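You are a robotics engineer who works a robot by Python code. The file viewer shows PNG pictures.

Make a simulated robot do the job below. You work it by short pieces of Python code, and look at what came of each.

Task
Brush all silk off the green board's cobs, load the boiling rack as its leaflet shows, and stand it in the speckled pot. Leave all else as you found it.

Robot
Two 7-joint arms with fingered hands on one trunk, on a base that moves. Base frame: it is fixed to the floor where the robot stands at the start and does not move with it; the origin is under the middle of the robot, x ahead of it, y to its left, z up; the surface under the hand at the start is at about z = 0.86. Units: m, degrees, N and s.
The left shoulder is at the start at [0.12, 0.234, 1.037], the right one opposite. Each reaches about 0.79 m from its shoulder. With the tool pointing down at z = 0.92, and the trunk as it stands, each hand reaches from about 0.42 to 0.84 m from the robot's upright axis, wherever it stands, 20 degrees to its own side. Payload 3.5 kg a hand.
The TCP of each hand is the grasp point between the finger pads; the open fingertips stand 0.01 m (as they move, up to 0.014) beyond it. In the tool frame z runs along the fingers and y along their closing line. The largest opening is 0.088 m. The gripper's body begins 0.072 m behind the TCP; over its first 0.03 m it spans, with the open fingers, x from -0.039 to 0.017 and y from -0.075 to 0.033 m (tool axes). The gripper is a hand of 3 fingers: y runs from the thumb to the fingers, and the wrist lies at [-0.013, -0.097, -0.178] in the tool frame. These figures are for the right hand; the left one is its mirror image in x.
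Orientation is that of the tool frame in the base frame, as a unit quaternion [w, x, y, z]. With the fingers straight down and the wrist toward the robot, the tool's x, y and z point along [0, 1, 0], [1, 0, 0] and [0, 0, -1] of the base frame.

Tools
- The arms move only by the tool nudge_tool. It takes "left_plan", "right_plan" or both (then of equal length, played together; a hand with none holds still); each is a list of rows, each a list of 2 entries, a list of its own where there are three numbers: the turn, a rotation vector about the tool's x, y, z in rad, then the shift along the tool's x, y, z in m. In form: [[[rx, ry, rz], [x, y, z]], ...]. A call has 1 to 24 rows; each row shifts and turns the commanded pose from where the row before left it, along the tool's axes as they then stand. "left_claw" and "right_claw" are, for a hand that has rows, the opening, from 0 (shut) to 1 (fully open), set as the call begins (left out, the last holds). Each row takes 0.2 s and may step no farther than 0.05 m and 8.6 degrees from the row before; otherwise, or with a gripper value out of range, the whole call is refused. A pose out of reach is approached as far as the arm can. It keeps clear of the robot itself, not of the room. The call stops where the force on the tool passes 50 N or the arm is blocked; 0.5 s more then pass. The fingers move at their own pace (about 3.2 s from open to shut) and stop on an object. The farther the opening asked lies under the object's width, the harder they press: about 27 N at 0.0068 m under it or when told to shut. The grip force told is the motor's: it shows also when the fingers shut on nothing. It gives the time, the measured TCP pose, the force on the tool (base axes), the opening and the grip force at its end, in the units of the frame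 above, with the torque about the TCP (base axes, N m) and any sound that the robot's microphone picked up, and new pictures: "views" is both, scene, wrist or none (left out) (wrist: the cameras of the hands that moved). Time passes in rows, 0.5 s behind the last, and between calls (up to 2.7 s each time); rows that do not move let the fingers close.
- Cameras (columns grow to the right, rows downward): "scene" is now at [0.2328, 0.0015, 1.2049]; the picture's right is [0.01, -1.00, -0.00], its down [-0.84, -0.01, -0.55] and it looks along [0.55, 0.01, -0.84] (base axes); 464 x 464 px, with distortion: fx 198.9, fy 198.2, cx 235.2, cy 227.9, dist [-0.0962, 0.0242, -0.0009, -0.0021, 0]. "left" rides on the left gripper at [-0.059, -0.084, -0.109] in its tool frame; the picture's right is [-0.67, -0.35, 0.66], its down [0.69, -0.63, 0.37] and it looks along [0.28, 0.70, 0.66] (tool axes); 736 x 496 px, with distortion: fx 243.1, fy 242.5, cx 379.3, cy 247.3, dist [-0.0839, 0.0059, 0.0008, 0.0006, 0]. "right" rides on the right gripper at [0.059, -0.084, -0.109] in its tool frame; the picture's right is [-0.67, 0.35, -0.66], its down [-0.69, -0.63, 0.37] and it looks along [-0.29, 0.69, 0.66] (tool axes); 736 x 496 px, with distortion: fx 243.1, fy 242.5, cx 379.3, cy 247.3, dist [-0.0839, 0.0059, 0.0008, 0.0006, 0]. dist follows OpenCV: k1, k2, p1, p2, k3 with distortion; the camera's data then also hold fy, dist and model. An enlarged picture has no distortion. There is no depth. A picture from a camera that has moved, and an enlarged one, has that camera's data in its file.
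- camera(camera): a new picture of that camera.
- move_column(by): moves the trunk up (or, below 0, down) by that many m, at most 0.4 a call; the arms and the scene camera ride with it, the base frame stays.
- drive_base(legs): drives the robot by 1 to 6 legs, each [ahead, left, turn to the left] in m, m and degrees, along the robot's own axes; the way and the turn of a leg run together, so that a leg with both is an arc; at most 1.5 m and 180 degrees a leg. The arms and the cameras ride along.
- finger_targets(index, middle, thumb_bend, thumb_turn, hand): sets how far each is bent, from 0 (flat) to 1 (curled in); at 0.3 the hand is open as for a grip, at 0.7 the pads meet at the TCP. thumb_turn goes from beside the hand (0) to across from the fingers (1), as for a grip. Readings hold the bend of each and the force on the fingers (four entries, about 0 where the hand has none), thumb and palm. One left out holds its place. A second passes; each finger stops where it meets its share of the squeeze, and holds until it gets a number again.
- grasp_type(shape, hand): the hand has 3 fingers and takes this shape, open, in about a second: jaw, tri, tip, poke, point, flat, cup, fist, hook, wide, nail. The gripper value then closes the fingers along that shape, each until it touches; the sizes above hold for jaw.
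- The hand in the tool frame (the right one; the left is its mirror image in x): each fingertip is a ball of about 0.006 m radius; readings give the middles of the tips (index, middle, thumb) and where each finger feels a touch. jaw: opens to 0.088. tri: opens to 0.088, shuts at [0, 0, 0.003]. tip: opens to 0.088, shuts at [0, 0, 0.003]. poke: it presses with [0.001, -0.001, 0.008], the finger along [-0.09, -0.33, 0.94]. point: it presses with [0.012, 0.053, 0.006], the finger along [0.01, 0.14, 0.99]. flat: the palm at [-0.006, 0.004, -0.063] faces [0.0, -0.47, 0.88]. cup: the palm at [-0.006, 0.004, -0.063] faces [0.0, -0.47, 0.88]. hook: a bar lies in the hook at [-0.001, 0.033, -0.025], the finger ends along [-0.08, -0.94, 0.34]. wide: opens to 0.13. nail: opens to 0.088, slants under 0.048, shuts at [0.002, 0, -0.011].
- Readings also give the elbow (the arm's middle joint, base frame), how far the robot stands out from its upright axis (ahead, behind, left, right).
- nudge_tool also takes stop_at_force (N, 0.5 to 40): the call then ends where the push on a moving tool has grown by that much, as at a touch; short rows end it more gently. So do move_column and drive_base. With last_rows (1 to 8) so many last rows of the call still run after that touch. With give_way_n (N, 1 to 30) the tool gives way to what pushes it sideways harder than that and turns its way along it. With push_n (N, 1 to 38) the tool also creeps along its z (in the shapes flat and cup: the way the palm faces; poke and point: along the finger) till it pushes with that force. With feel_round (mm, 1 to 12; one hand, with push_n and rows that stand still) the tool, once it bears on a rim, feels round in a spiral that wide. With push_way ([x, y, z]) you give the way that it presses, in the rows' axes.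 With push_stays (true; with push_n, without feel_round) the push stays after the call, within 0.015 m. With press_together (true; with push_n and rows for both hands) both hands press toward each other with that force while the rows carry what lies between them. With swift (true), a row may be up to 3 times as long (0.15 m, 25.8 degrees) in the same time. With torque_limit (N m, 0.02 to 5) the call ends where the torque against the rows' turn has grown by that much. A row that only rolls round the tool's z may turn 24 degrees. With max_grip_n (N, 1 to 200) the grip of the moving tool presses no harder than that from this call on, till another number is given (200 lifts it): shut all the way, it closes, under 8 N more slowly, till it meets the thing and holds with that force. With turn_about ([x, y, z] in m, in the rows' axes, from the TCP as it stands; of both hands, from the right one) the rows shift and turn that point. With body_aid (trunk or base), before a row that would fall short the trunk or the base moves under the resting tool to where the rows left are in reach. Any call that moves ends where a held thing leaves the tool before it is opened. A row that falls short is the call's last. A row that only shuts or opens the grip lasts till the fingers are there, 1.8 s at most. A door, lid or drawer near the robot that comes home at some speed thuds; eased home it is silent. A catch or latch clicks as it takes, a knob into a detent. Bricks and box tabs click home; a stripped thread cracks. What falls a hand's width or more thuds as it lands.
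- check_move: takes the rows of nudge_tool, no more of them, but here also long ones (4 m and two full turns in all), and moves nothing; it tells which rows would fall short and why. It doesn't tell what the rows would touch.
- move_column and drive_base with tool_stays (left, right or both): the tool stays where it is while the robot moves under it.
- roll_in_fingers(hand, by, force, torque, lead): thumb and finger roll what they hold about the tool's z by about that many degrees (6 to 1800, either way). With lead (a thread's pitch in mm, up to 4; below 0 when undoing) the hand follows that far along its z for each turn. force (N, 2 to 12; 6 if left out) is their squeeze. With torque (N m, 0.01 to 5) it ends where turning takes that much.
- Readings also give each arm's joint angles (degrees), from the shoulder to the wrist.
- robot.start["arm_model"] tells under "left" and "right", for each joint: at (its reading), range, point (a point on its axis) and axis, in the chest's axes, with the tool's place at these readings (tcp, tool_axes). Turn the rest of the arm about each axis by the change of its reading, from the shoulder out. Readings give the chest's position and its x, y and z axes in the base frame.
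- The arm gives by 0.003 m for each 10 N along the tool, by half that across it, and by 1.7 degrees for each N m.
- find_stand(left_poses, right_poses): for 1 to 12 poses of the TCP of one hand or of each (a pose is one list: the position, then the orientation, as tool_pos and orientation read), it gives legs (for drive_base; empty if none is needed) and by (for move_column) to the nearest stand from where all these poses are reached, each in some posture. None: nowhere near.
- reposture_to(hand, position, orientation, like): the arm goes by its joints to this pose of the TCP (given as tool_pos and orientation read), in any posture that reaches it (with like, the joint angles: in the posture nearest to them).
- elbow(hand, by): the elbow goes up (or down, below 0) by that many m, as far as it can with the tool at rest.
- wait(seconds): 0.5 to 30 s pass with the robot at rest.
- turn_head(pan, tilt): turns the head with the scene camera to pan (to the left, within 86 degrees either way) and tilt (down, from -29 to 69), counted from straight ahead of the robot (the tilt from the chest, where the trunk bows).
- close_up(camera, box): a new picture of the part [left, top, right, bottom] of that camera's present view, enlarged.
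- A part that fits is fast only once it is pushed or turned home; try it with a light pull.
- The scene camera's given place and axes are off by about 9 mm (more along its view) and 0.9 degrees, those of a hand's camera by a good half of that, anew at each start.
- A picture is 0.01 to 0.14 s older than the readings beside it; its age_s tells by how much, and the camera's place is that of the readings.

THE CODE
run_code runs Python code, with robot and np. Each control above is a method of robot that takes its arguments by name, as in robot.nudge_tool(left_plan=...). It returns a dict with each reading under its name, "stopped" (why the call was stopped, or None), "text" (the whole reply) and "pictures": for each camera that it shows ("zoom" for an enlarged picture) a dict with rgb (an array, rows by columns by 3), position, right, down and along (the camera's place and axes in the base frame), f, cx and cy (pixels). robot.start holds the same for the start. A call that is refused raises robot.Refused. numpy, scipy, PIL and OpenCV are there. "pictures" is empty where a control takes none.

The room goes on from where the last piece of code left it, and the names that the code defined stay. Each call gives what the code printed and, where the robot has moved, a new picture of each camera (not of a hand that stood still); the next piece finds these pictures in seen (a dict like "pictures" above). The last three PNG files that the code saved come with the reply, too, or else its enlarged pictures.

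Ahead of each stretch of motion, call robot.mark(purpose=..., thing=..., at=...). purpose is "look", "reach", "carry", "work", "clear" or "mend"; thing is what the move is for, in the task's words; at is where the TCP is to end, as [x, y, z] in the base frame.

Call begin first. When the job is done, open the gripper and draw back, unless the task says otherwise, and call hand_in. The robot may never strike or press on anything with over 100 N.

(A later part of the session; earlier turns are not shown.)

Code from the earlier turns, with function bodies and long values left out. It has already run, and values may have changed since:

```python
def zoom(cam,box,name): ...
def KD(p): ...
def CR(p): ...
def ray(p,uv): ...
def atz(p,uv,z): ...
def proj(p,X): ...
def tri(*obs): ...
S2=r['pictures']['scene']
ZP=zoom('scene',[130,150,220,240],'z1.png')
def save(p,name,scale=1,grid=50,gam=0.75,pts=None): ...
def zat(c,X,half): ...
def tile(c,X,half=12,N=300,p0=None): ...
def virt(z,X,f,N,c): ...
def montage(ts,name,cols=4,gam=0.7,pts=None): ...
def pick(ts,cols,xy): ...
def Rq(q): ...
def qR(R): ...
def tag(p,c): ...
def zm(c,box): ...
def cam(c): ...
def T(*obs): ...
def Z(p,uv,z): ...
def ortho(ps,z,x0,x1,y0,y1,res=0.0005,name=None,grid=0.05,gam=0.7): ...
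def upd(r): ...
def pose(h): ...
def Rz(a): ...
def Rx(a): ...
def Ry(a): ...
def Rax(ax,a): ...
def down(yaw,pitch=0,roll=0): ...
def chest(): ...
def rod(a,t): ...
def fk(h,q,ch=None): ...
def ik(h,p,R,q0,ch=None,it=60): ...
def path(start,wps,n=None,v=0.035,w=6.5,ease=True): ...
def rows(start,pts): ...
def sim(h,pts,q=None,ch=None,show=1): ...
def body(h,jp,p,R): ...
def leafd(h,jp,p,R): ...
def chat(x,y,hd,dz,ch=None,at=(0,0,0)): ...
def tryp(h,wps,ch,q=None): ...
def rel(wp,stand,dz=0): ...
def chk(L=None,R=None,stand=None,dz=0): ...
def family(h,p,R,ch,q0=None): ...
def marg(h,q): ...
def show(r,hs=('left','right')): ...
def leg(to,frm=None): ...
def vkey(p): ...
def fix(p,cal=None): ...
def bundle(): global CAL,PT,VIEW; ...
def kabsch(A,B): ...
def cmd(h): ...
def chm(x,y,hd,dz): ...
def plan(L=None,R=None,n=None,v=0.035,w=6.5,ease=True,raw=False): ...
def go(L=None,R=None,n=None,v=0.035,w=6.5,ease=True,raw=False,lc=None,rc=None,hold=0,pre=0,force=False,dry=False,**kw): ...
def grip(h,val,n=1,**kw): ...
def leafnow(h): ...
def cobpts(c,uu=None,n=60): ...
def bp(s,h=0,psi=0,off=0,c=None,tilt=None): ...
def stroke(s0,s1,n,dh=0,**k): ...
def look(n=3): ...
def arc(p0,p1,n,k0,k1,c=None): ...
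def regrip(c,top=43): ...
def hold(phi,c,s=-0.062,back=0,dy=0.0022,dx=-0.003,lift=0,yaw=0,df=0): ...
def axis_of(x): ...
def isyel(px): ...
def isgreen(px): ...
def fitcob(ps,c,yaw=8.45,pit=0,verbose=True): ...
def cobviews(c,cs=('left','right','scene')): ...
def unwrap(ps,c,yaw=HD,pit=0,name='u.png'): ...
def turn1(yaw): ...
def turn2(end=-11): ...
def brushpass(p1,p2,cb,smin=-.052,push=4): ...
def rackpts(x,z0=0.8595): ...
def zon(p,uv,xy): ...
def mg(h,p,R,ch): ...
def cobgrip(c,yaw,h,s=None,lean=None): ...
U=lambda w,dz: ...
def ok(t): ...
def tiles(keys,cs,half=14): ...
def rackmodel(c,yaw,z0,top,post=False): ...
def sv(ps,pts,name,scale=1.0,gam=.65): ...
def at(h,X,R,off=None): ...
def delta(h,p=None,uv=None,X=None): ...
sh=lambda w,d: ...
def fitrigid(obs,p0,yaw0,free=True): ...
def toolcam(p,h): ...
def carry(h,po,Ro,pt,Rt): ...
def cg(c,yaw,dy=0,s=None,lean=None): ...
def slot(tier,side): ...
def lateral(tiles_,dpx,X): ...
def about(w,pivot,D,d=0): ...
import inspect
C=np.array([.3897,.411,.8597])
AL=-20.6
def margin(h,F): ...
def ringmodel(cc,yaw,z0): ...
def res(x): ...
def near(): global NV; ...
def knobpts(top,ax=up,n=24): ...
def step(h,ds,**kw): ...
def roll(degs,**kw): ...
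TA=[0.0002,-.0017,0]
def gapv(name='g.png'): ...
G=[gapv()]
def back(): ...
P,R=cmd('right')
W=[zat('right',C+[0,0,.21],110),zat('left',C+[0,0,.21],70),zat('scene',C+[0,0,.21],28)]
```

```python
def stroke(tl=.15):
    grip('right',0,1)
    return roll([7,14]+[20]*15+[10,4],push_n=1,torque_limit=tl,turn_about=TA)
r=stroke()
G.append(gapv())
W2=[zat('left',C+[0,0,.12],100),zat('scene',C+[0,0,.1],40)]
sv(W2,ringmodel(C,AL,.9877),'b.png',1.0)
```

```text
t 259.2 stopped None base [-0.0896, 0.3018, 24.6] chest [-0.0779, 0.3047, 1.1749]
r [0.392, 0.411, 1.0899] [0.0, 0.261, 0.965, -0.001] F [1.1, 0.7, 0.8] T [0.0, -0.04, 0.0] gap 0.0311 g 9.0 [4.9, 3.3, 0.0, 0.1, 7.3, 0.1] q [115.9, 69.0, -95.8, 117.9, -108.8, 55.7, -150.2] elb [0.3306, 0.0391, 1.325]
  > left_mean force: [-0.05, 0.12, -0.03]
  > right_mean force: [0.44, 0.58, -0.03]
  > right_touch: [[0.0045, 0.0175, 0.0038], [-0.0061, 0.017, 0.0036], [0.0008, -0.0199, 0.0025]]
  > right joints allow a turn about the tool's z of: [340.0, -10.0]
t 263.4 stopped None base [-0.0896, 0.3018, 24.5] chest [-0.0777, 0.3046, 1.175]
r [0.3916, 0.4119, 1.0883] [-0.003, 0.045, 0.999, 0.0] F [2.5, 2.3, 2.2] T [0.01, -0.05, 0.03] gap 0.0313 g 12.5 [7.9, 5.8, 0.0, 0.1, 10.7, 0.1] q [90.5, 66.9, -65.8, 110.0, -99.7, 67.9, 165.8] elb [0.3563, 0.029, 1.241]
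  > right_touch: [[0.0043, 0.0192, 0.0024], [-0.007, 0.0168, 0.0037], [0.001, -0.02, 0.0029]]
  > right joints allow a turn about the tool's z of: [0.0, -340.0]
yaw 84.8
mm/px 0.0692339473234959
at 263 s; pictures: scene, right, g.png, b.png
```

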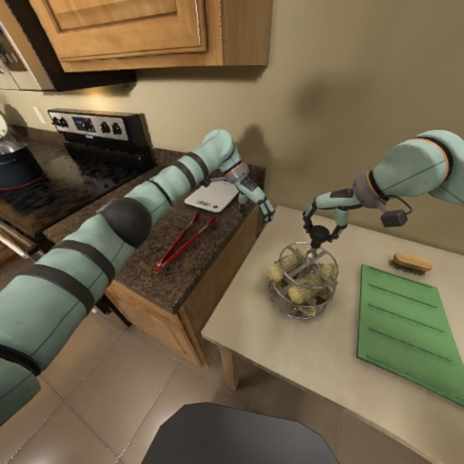

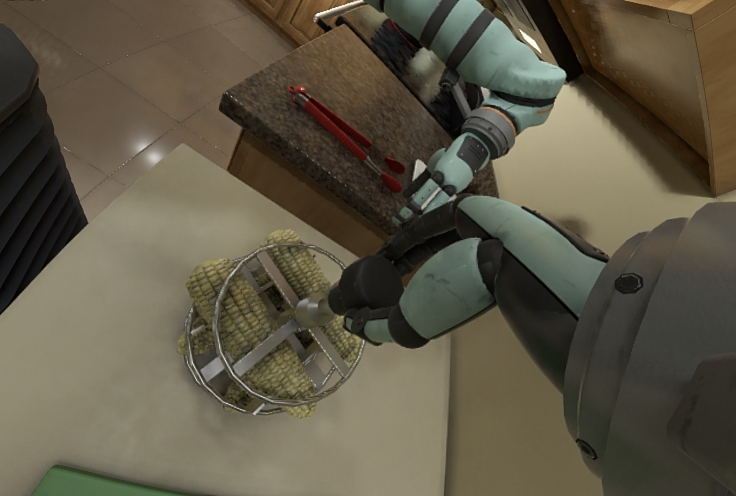

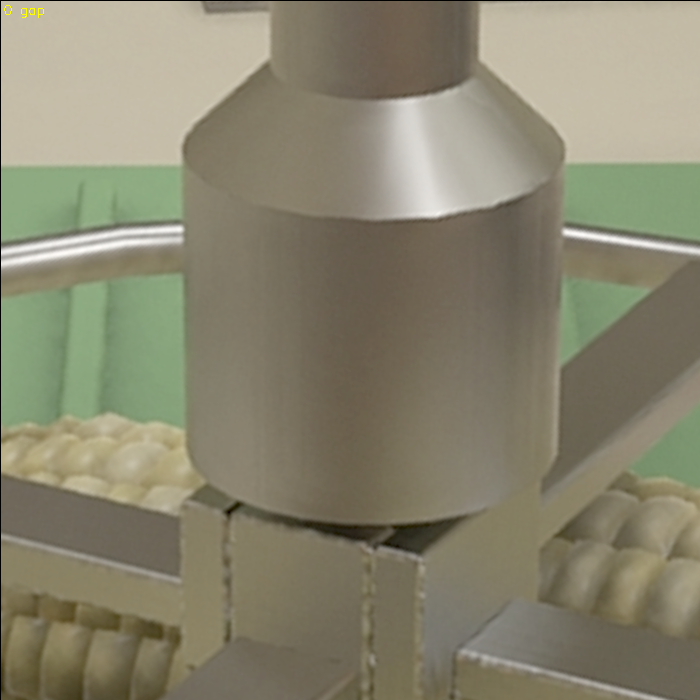

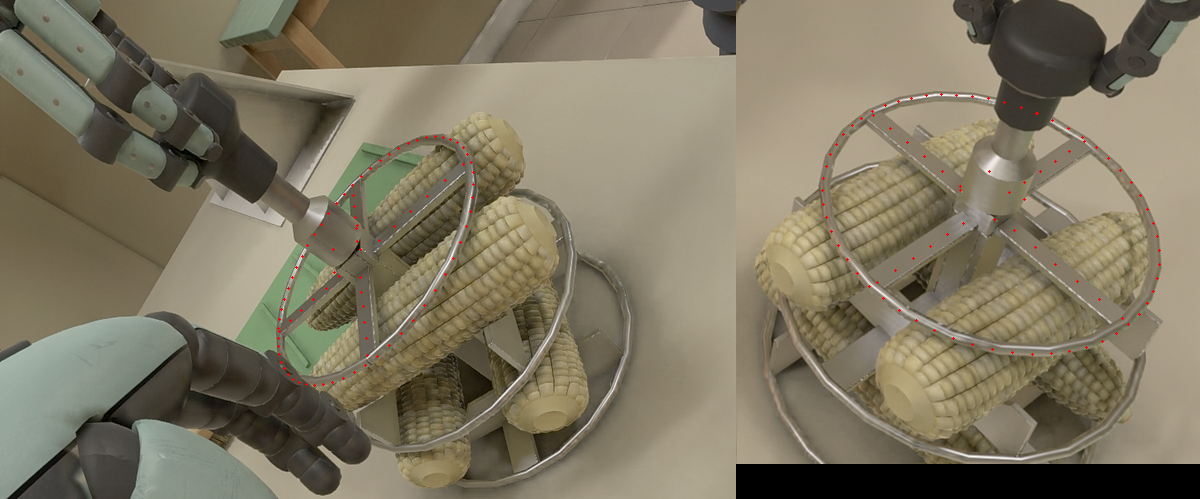

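```python
def back(d=(0,0,0),degs=[-9,-18]+[-23.5]*12+[-17,-9]):
    R=pose('right')[1];z=[[0,0,0],[0,0,0]]
    pl=[z,z,[[0,0,0],[float(v) for v in R.T@np.array(d,float)]]]+[[[0,0,float(np.radians(d_))],[0,0,0]] for d_ in degs]
    t=robot.check_move(right_plan=pl)['text']
    if 'every row is in reach' not in t: print(t);raise RuntimeError
    return show(robot.nudge_tool(right_plan=pl,right_claw=.6,turn_about=TA),['right'])
r=back([.0003,.0006,.001])
r=stroke()
G.append(gapv())
W2=[zat('left',C+[0,0,.12],100),zat('scene',C+[0,0,.1],40)]
sv(W2,ringmodel(C,AL,.9877),'b.png',1.0)
```

```text
t 268.6 stopped None base [-0.0896, 0.3018, 24.6] chest [-0.0779, 0.3045, 1.1752]
r [0.3918, 0.4106, 1.088] [0.003, 0.257, 0.966, 0.002] F [0.0, -0.5, 0.2] T [-0.01, 0.0, 0.0] gap 0.0535 g 0.0 [0.0, 0.1, 0.1, 0.0, 0.0, 0.1] q [117.3, 68.9, -98.0, 118.1, -108.4, 53.7, -149.5] elb [0.3277, 0.0362, 1.3297]
  > right joints allow a turn about the tool's z of: [340.0, -10.0]
t 270.2 stopped None base [-0.0896, 0.3018, 24.6] chest [-0.0782, 0.3044, 1.1752]
r [0.3919, 0.4102, 1.0877] [0.001, 0.26, 0.966, 0.002] F [-0.9, -1.5, 0.1] T [-0.02, 0.01, 0.0] gap 0.0319 g 11.5 [8.2, 2.7, 0.1, 0.0, 11.4, 0.0] q [117.2, 68.9, -98.0, 118.0, -108.4, 53.8, -149.2] elb [0.3277, 0.0362, 1.3297]
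  > left_mean force: [-0.07, 0.31, 0.18]
  > right_mean force: [0.16, 0.08, 0.03]
  > right_touch: [[0.0044, 0.0181, 0.0039], [-0.0069, 0.0157, 0.0037], [0.0001, -0.0197, 0.0034]]
  > right joints allow a turn about the tool's z of: [340.0, -10.0]
t 274.5 stopped None base [-0.0896, 0.3018, 24.6] chest [-0.0777, 0.3047, 1.1752]
r [0.3917, 0.4114, 1.0875] [-0.001, 0.043, 0.999, 0.001] F [0.3, -0.8, 0.1] T [0.0, -0.02, 0.0] gap 0.0311 g 12.5 [8.1, 3.2, 0.1, 0.0, 11.7, 0.0] q [95.7, 68.2, -73.0, 110.3, -95.4, 62.7, 166.3] elb [0.3529, 0.0282, 1.258]
  > right_touch: [[0.0043, 0.0177, 0.0036], [-0.0073, 0.0162, 0.004], [0.0009, -0.0196, 0.0034]]
  > right joints allow a turn about the tool's z of: [0.0, -340.0]
yaw 85.1
mm/px 0.0692521885446709
at 274 s; pictures: scene, g.png, b.png
```

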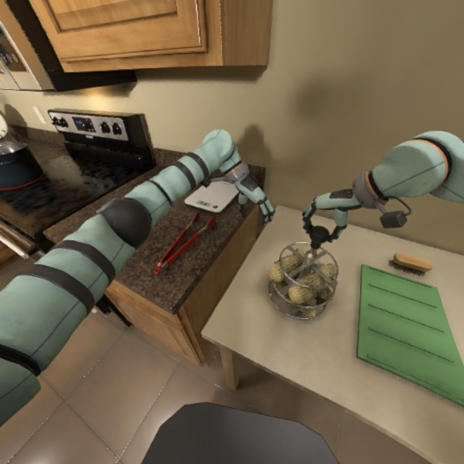

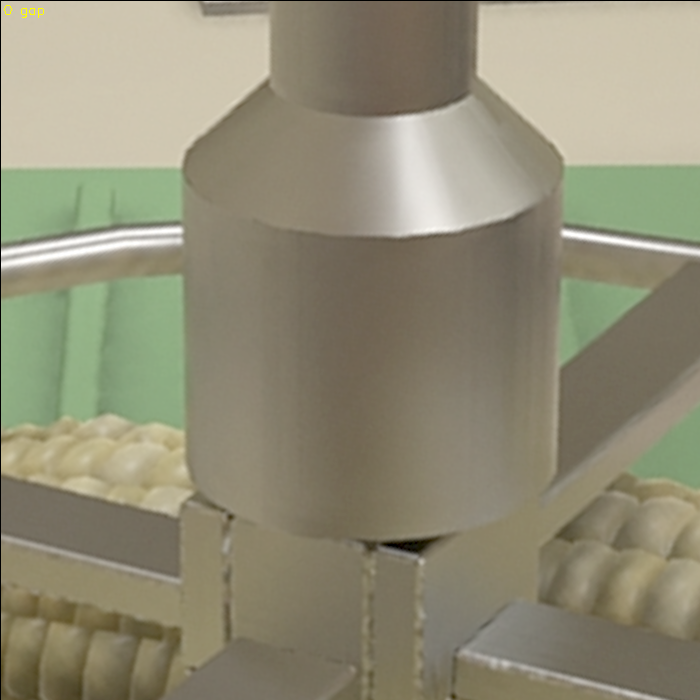

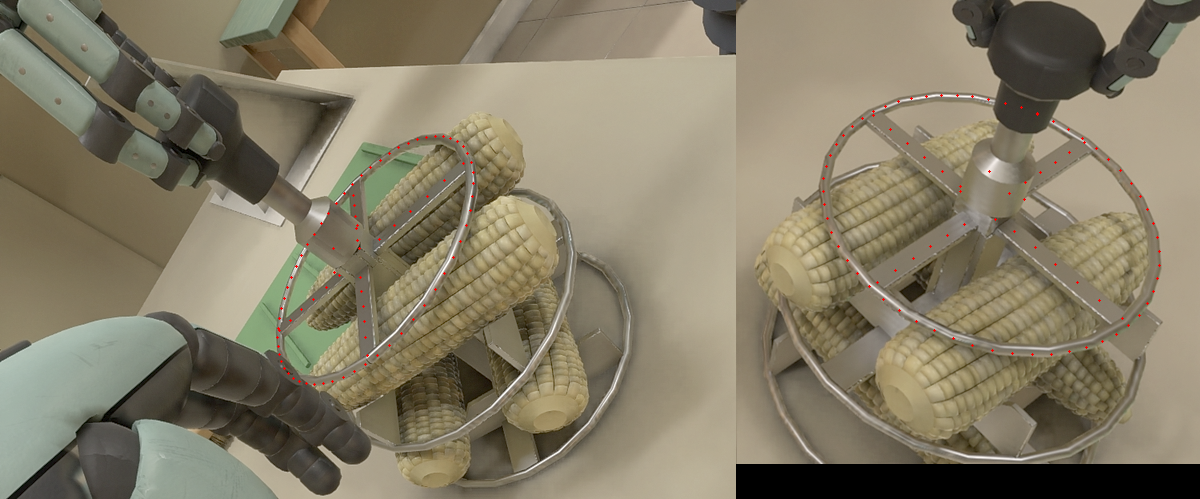

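```python
r=back([-.0004,0,0])
grip('right',0,1)
r=roll([7,14]+[18]*8+[14]*8+[12]*4+[7,3],push_n=1,torque_limit=.15,turn_about=TA)
G.append(gapv())
W2=[zat('left',C+[0,0,.12],100),zat('scene',C+[0,0,.1],40)]
sv(W2,ringmodel(C,AL,.9877),'b.png',1.0)
```

```text
t 279.7 stopped None base [-0.0896, 0.3018, 24.6] chest [-0.0779, 0.3045, 1.1748]
r [0.3926, 0.4111, 1.0864] [0.004, 0.255, 0.967, 0.001] F [0.1, -0.9, -0.7] T [-0.01, -0.02, 0.02] gap 0.052 g 0.0 [0.1, 0.0, 0.0, 0.1, 0.0, 0.0] q [118.0, 68.8, -99.1, 118.2, -108.3, 52.8, -149.1] elb [0.3286, 0.0409, 1.3323]
  > right joints allow a turn about the tool's z of: [340.0, -10.0]
t 281.4 stopped None base [-0.0896, 0.3018, 24.6] chest [-0.0779, 0.3047, 1.1748]
r [0.3927, 0.4114, 1.0866] [0.002, 0.258, 0.966, 0.001] F [0.0, 0.8, 0.3] T [0.03, -0.01, -0.02] gap 0.0314 g 9.4 [6.0, 2.8, 0.0, 0.1, 8.3, 0.0] q [118.0, 68.8, -99.1, 118.1, -108.2, 52.9, -148.9] elb [0.3286, 0.0409, 1.3323]
  > left_mean force: [-0.15, 0.08, 0.01]
  > right_mean force: [0.34, 0.22, -0.01]
  > right_touch: [[0.0042, 0.0163, 0.0038], [-0.0082, 0.0163, 0.0041], [0.0005, -0.021, 0.0033]]
  > right joints allow a turn about the tool's z of: [340.0, -10.0]
t 286.6 stopped None base [-0.0896, 0.3018, 24.6] chest [-0.0779, 0.305, 1.1748]
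r [0.3907, 0.4122, 1.0854] [-0.004, 0.043, 0.999, -0.001] F [1.1, 3.2, 1.2] T [0.02, -0.03, 0.03] gap 0.0311 g 11.8 [9.2, 4.3, 0.0, 0.1, 10.2, 0.0] q [99.4, 68.8, -78.1, 110.3, -92.1, 59.3, 166.6] elb [0.3476, 0.0288, 1.2697]
  > right_touch: [[0.006, 0.018, 0.0046], [-0.0078, 0.0166, 0.0036], [0.0005, -0.0208, 0.0029]]
  > right joints allow a turn about the tool's z of: [0.0, -340.0]
yaw 85.1
mm/px 0.06933611922712091
at 287 s; pictures: scene, g.png, b.png
```

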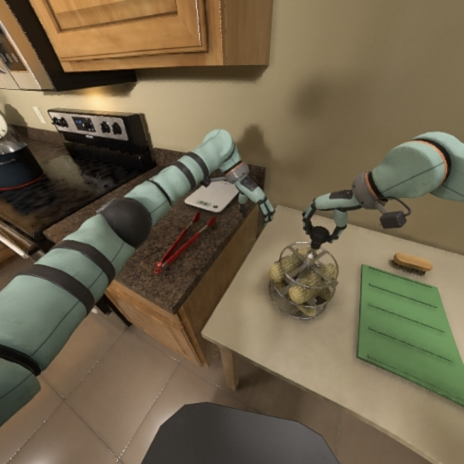

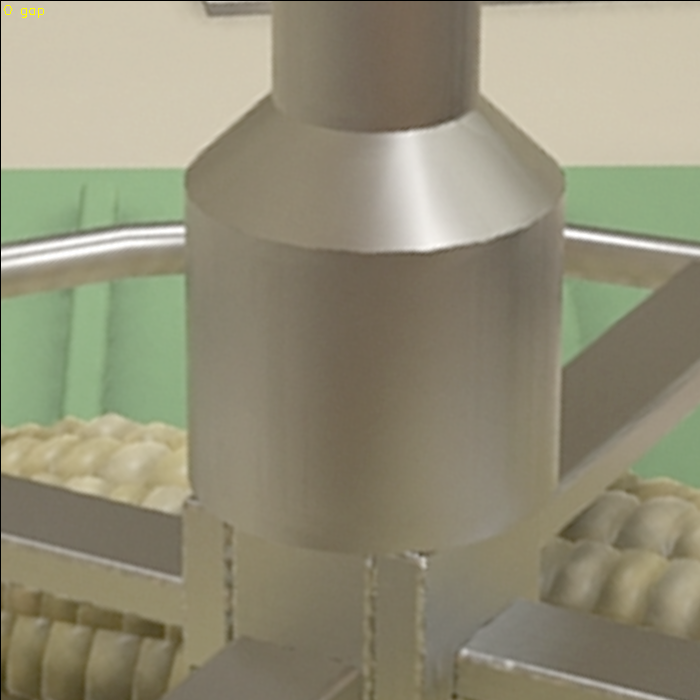

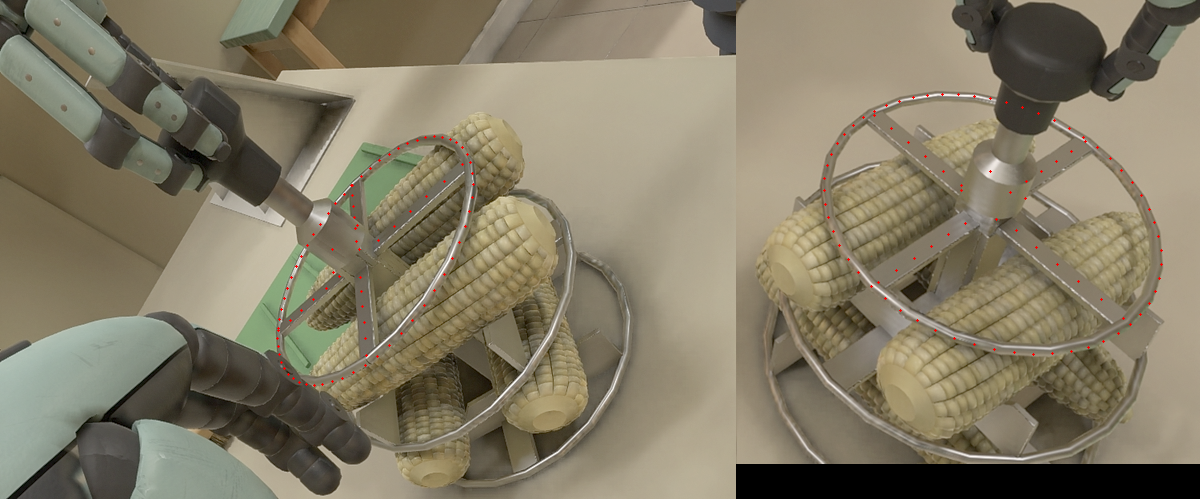

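```python
r=back([0,.0005,.001])
grip('right',0,2,max_grip_n=24)
r=roll([0,0,3]+[6]*21,push_n=7,torque_limit=.35,turn_about=TA)
G.append(gapv())
W2=[zat('left',C+[0,0,.12],100),zat('scene',C+[0,0,.1],40)]
sv(W2,ringmodel(C,AL,.9877),'b.png',1.0)
```

```text
t 292.0 stopped None base [-0.0896, 0.3018, 24.6] chest [-0.0784, 0.305, 1.1737]
r [0.3909, 0.4118, 1.0884] [-0.002, 0.26, 0.966, 0.002] F [0.6, -0.2, -0.4] T [0.01, 0.01, -0.01] gap 0.0544 g 0.0 [0.1, 0.0, 0.0, 0.0, 0.0, 0.0] q [118.1, 68.7, -99.0, 117.9, -107.6, 53.0, -149.0] elb [0.3294, 0.0398, 1.329]
  > right joints allow a turn about the tool's z of: [340.0, -10.0]
t 294.1 stopped None base [-0.0896, 0.3018, 24.6] chest [-0.0779, 0.3054, 1.1737]
r [0.3916, 0.4123, 1.0873] [-0.001, 0.259, 0.966, 0.001] F [1.8, 2.2, 0.6] T [-0.07, 0.03, -0.01] gap 0.0278 g 16.8 [11.1, 7.0, 0.0, 0.1, 16.2, 0.1] q [118.1, 68.6, -99.0, 117.9, -107.8, 52.9, -148.9] elb [0.3294, 0.0398, 1.329]
  > left_mean force: [0.0, -0.13, 0.01]
  > right_mean force: [0.68, 0.48, 0.1]
  > right_touch: [[0.004, 0.0168, 0.0041], [-0.0067, 0.0155, 0.0043], [0.0, -0.0223, 0.0033]]
  > right joints allow a turn about the tool's z of: [340.0, -10.0]
t 299.2 stopped None base [-0.0896, 0.3018, 24.6] chest [-0.0794, 0.3041, 1.1743]
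r [0.3897, 0.4082, 1.0856] [-0.002, 0.983, 0.183, 0.0] F [0.1, -4.1, 8.3] T [-0.03, -0.01, 0.1] gap 0.0264 g 23.7 [16.3, 9.9, 0.0, 0.0, 23.3, 0.0] q [128.3, 33.7, -110.2, 86.5, -110.5, 127.3, -67.8] elb [0.303, 0.2215, 1.3551]
  > right_touch: [[0.005, 0.0158, 0.0033], [-0.0071, 0.0152, 0.0025], [-0.0002, -0.0217, 0.0033]]
  > right joints allow a turn about the tool's z of: [210.0, -140.0]
yaw -68.9
mm/px 0.06949324585547861
at 299 s; pictures: scene, right, g.png, b.png
```

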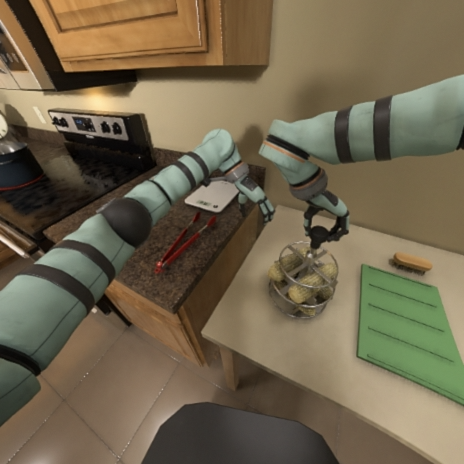

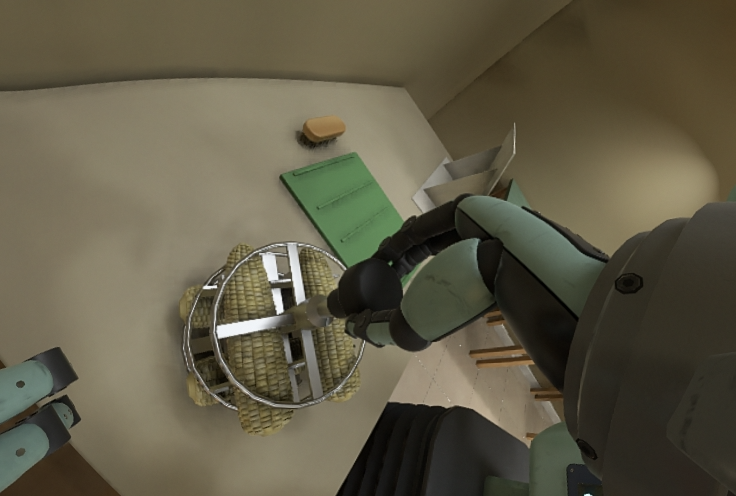

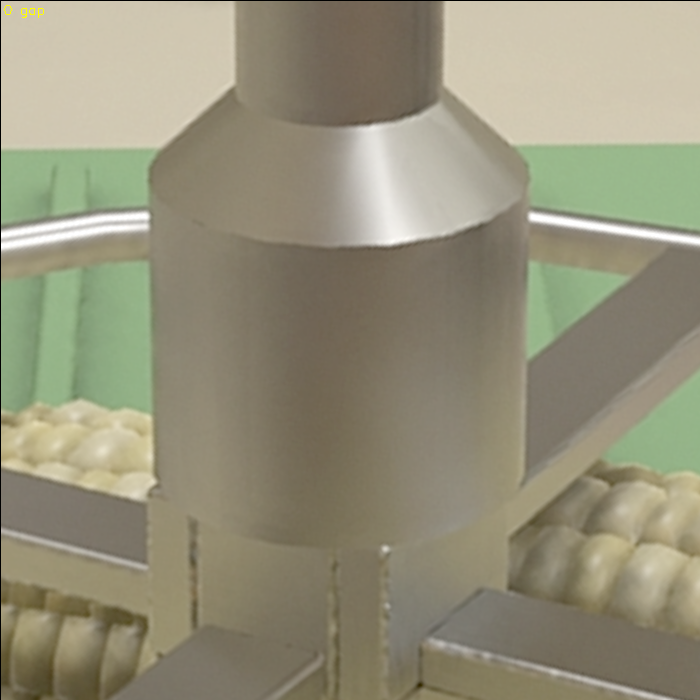

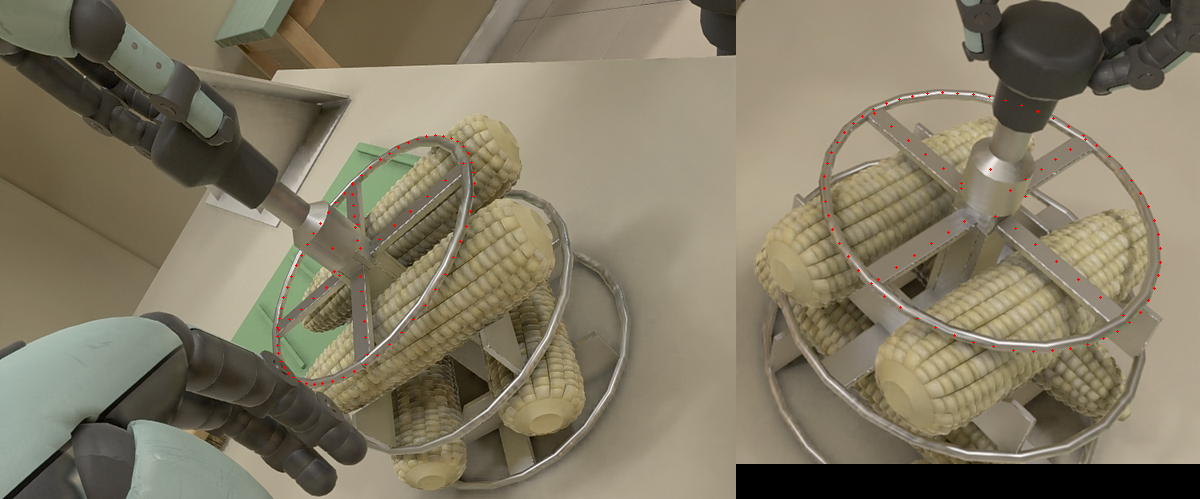

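```python
r=roll([3]+[6]*20,push_n=7,torque_limit=.25,turn_about=TA)
G.append(gapv())
W2=[zat('left',C+[0,0,.12],100),zat('scene',C+[0,0,.1],40)]
sv(W2,ringmodel(C,AL,.9877),'b.png',1.0)
```

```text
t 302.7 stopped stopped in row 12 (right hand): the torque grew by the amount asked; the commanded pose is now the measured one base [-0.0896, 0.3018, 24.6] chest [-0.0785, 0.3048, 1.1727]
r [0.3884, 0.4112, 1.0875] [-0.002, 0.934, -0.358, -0.001] F [-1.7, -1.7, 0.3] T [0.03, -0.04, 0.31] gap 0.0261 g 24.2 [16.1, 9.6, 0.0, 0.0, 24.0, 0.0] q [119.3, 32.0, -108.0, 64.1, -96.2, 144.6, -33.5] elb [0.3253, 0.2291, 1.3146]
  > right_touch: [[0.0045, 0.0162, 0.0046], [-0.0069, 0.0149, 0.0033], [-0.0002, -0.0217, 0.0024]]
  > right joints allow a turn about the tool's z of: [140.0, -200.0]
  > stopped in row 12 (right hand): the torque grew by the amount asked; the commanded pose is now the measured one
yaw -131.9
mm/px 0.06964769759963696
at 303 s; pictures: scene, right, g.png, b.png
```

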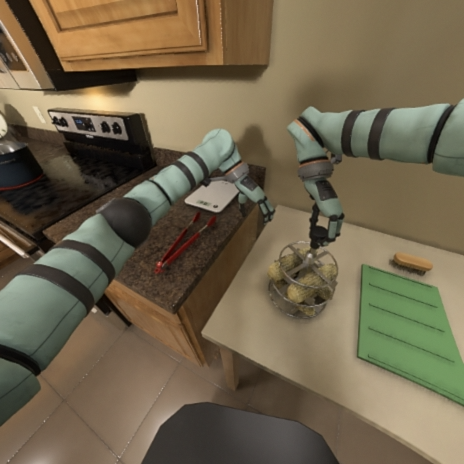

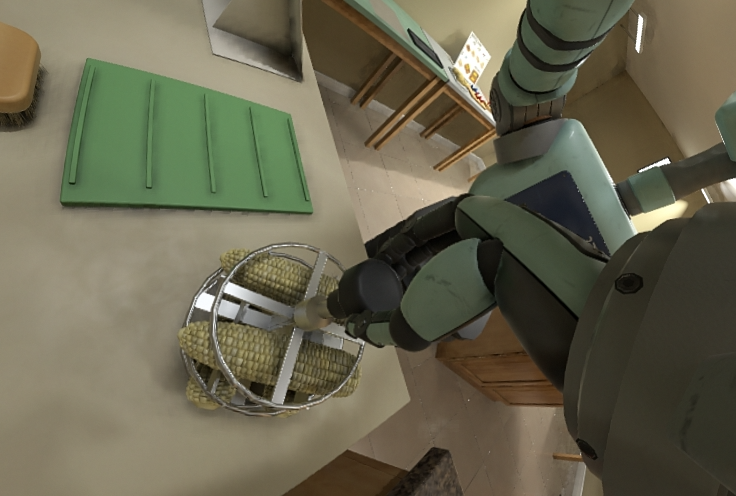

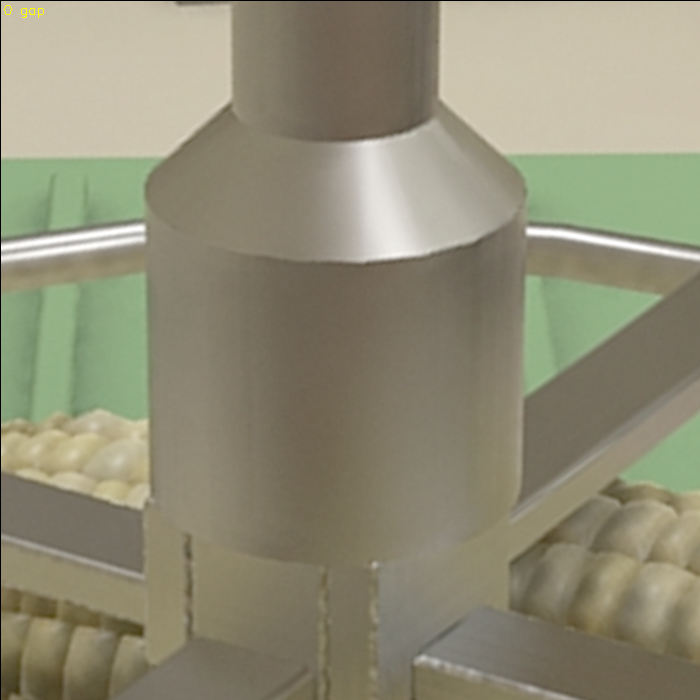

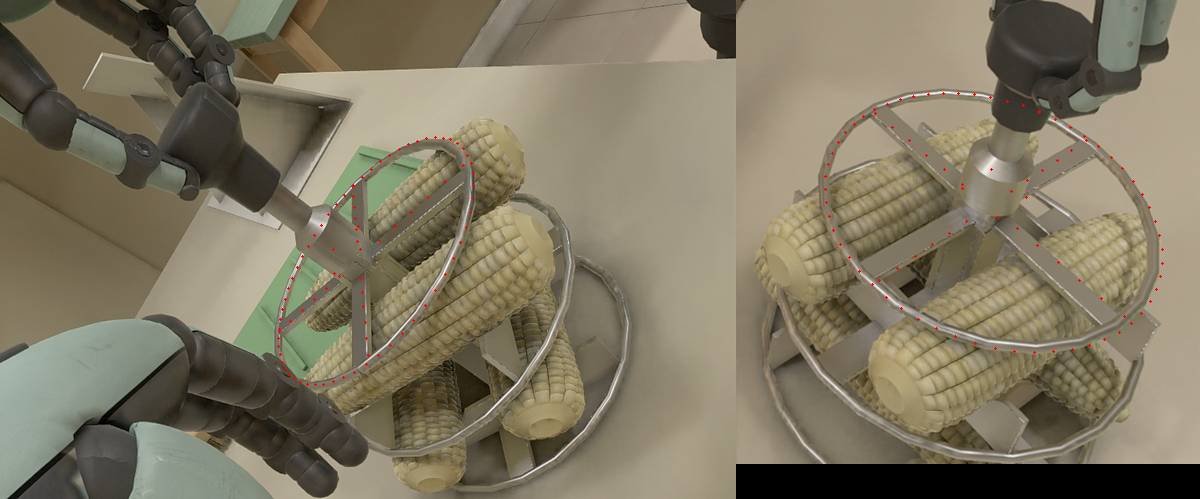

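```python
robot.mark(purpose='look',thing='speckled pot',at=[float(v) for v in pose('right')[0]])
r=show(robot.turn_head(pan=55,tilt=15),[])
S3=cam('scene');save(S3,'a.png',2,gam=.7)
```

```text
t 304.2 stopped None base [-0.0896, 0.3018, 24.6] chest [-0.0786, 0.3047, 1.1728]
  > right_touch: [[0.0028, 0.0167, 0.0044], [-0.0076, 0.0149, 0.0028], [0.0003, -0.0223, 0.0028]]
at 304 s; pictures: scene, a.png
```

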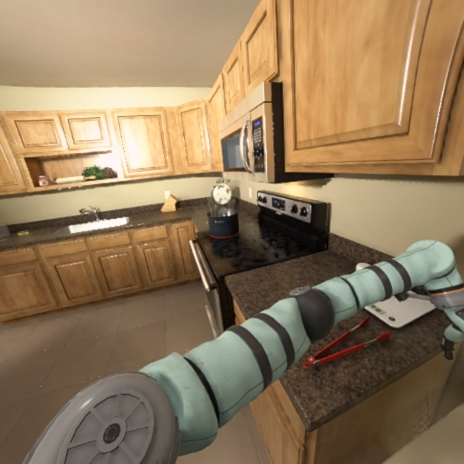

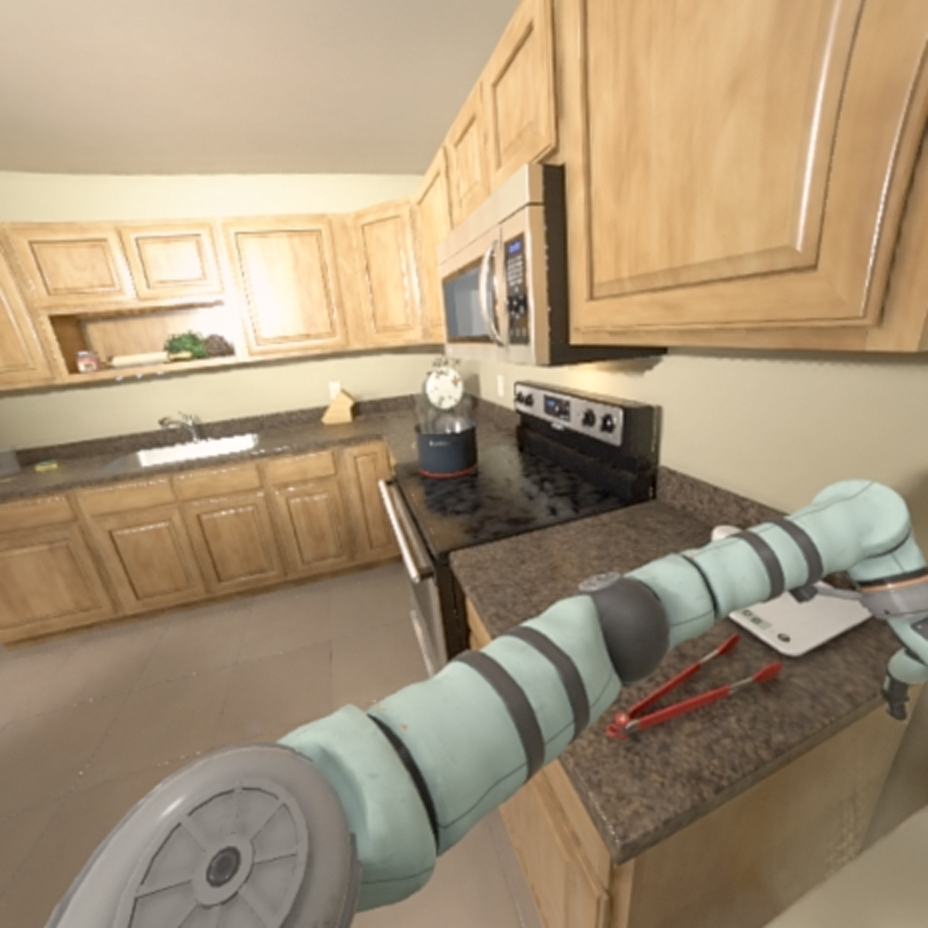

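```python
ZP2=zm('scene',[190,190,257,257]);save(ZP2,'a.png',2,gam=.6)
ZM=zm('scene',[175,70,375,270]);save(ZM,'b.png',2,gam=.7)
ZS=zm('scene',[175,195,345,365]);save(ZS,'c.png',2,gam=.6)
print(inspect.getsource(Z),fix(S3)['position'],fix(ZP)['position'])
```

```text
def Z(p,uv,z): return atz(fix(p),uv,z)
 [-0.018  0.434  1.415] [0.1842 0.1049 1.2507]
at 304 s; pictures: a.png, b.png, c.png
```

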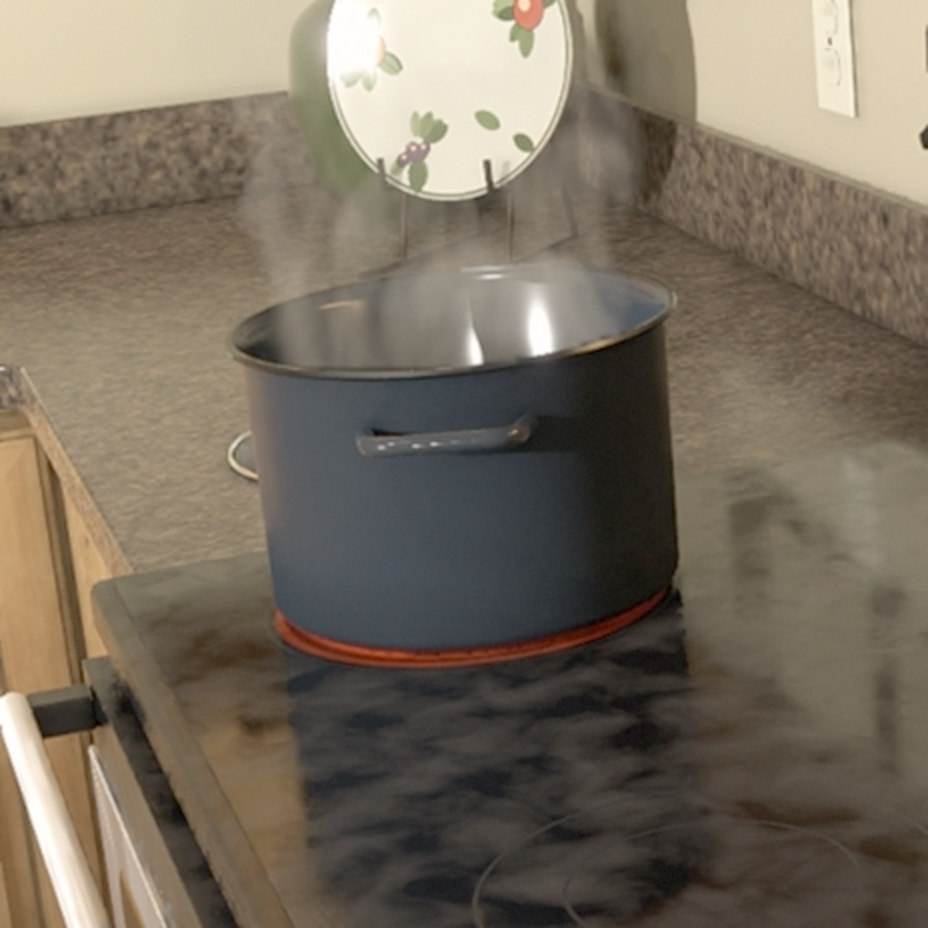

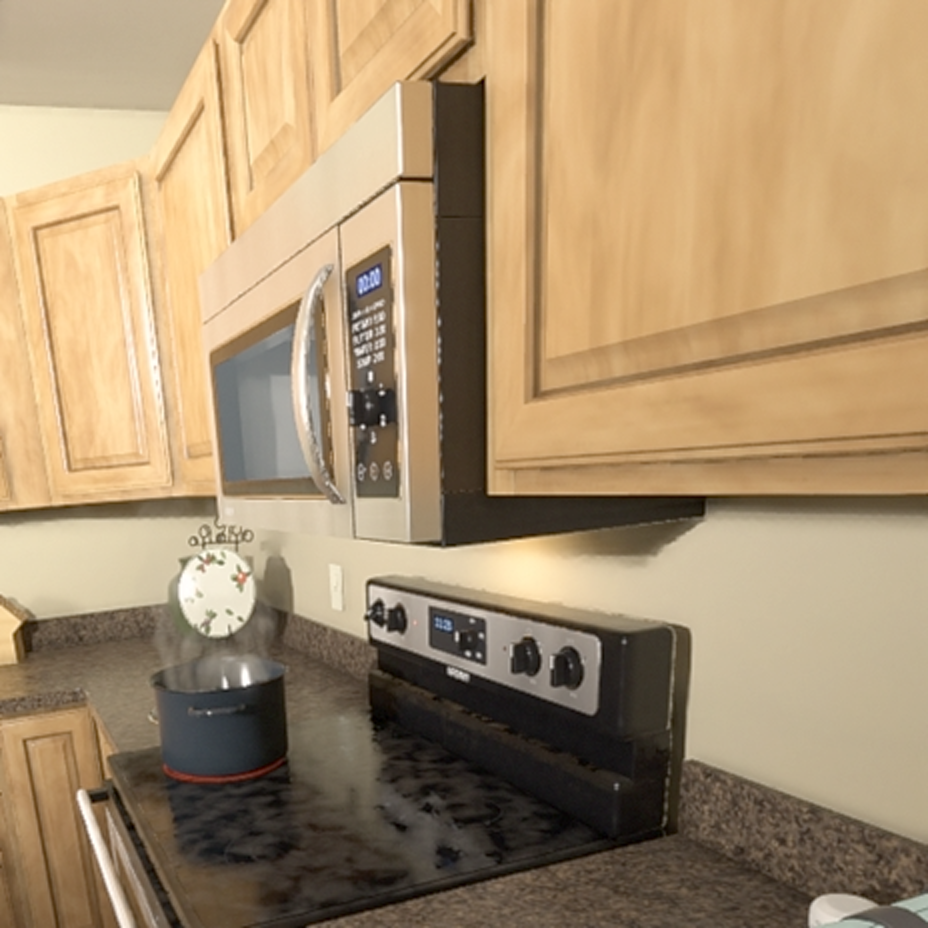

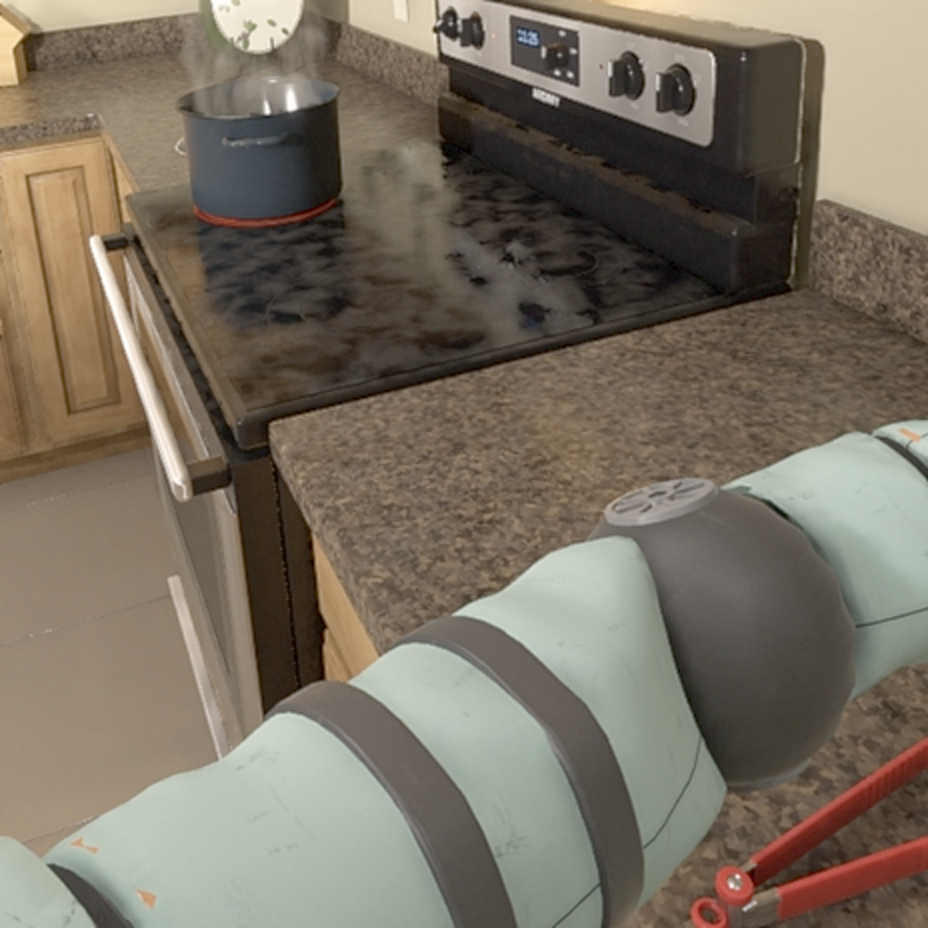

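```python
sv([zm('scene',[0,150,110,260]),zm('scene',[90,150,200,260])],np.zeros((1,3)),'a.png',2)
sv([cam('left'),zm('right',[380,300,620,496])],np.zeros((1,3)),'b.png',1.3)
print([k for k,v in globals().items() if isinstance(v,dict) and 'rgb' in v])
save(S2,'c.png',2,gam=.7)
```

```text
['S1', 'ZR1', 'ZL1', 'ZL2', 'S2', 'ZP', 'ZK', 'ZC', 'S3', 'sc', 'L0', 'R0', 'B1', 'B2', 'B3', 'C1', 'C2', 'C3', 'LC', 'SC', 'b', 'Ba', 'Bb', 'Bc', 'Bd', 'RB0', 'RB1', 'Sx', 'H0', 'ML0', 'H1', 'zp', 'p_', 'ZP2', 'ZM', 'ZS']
at 304 s; pictures: a.png, b.png, c.png
```

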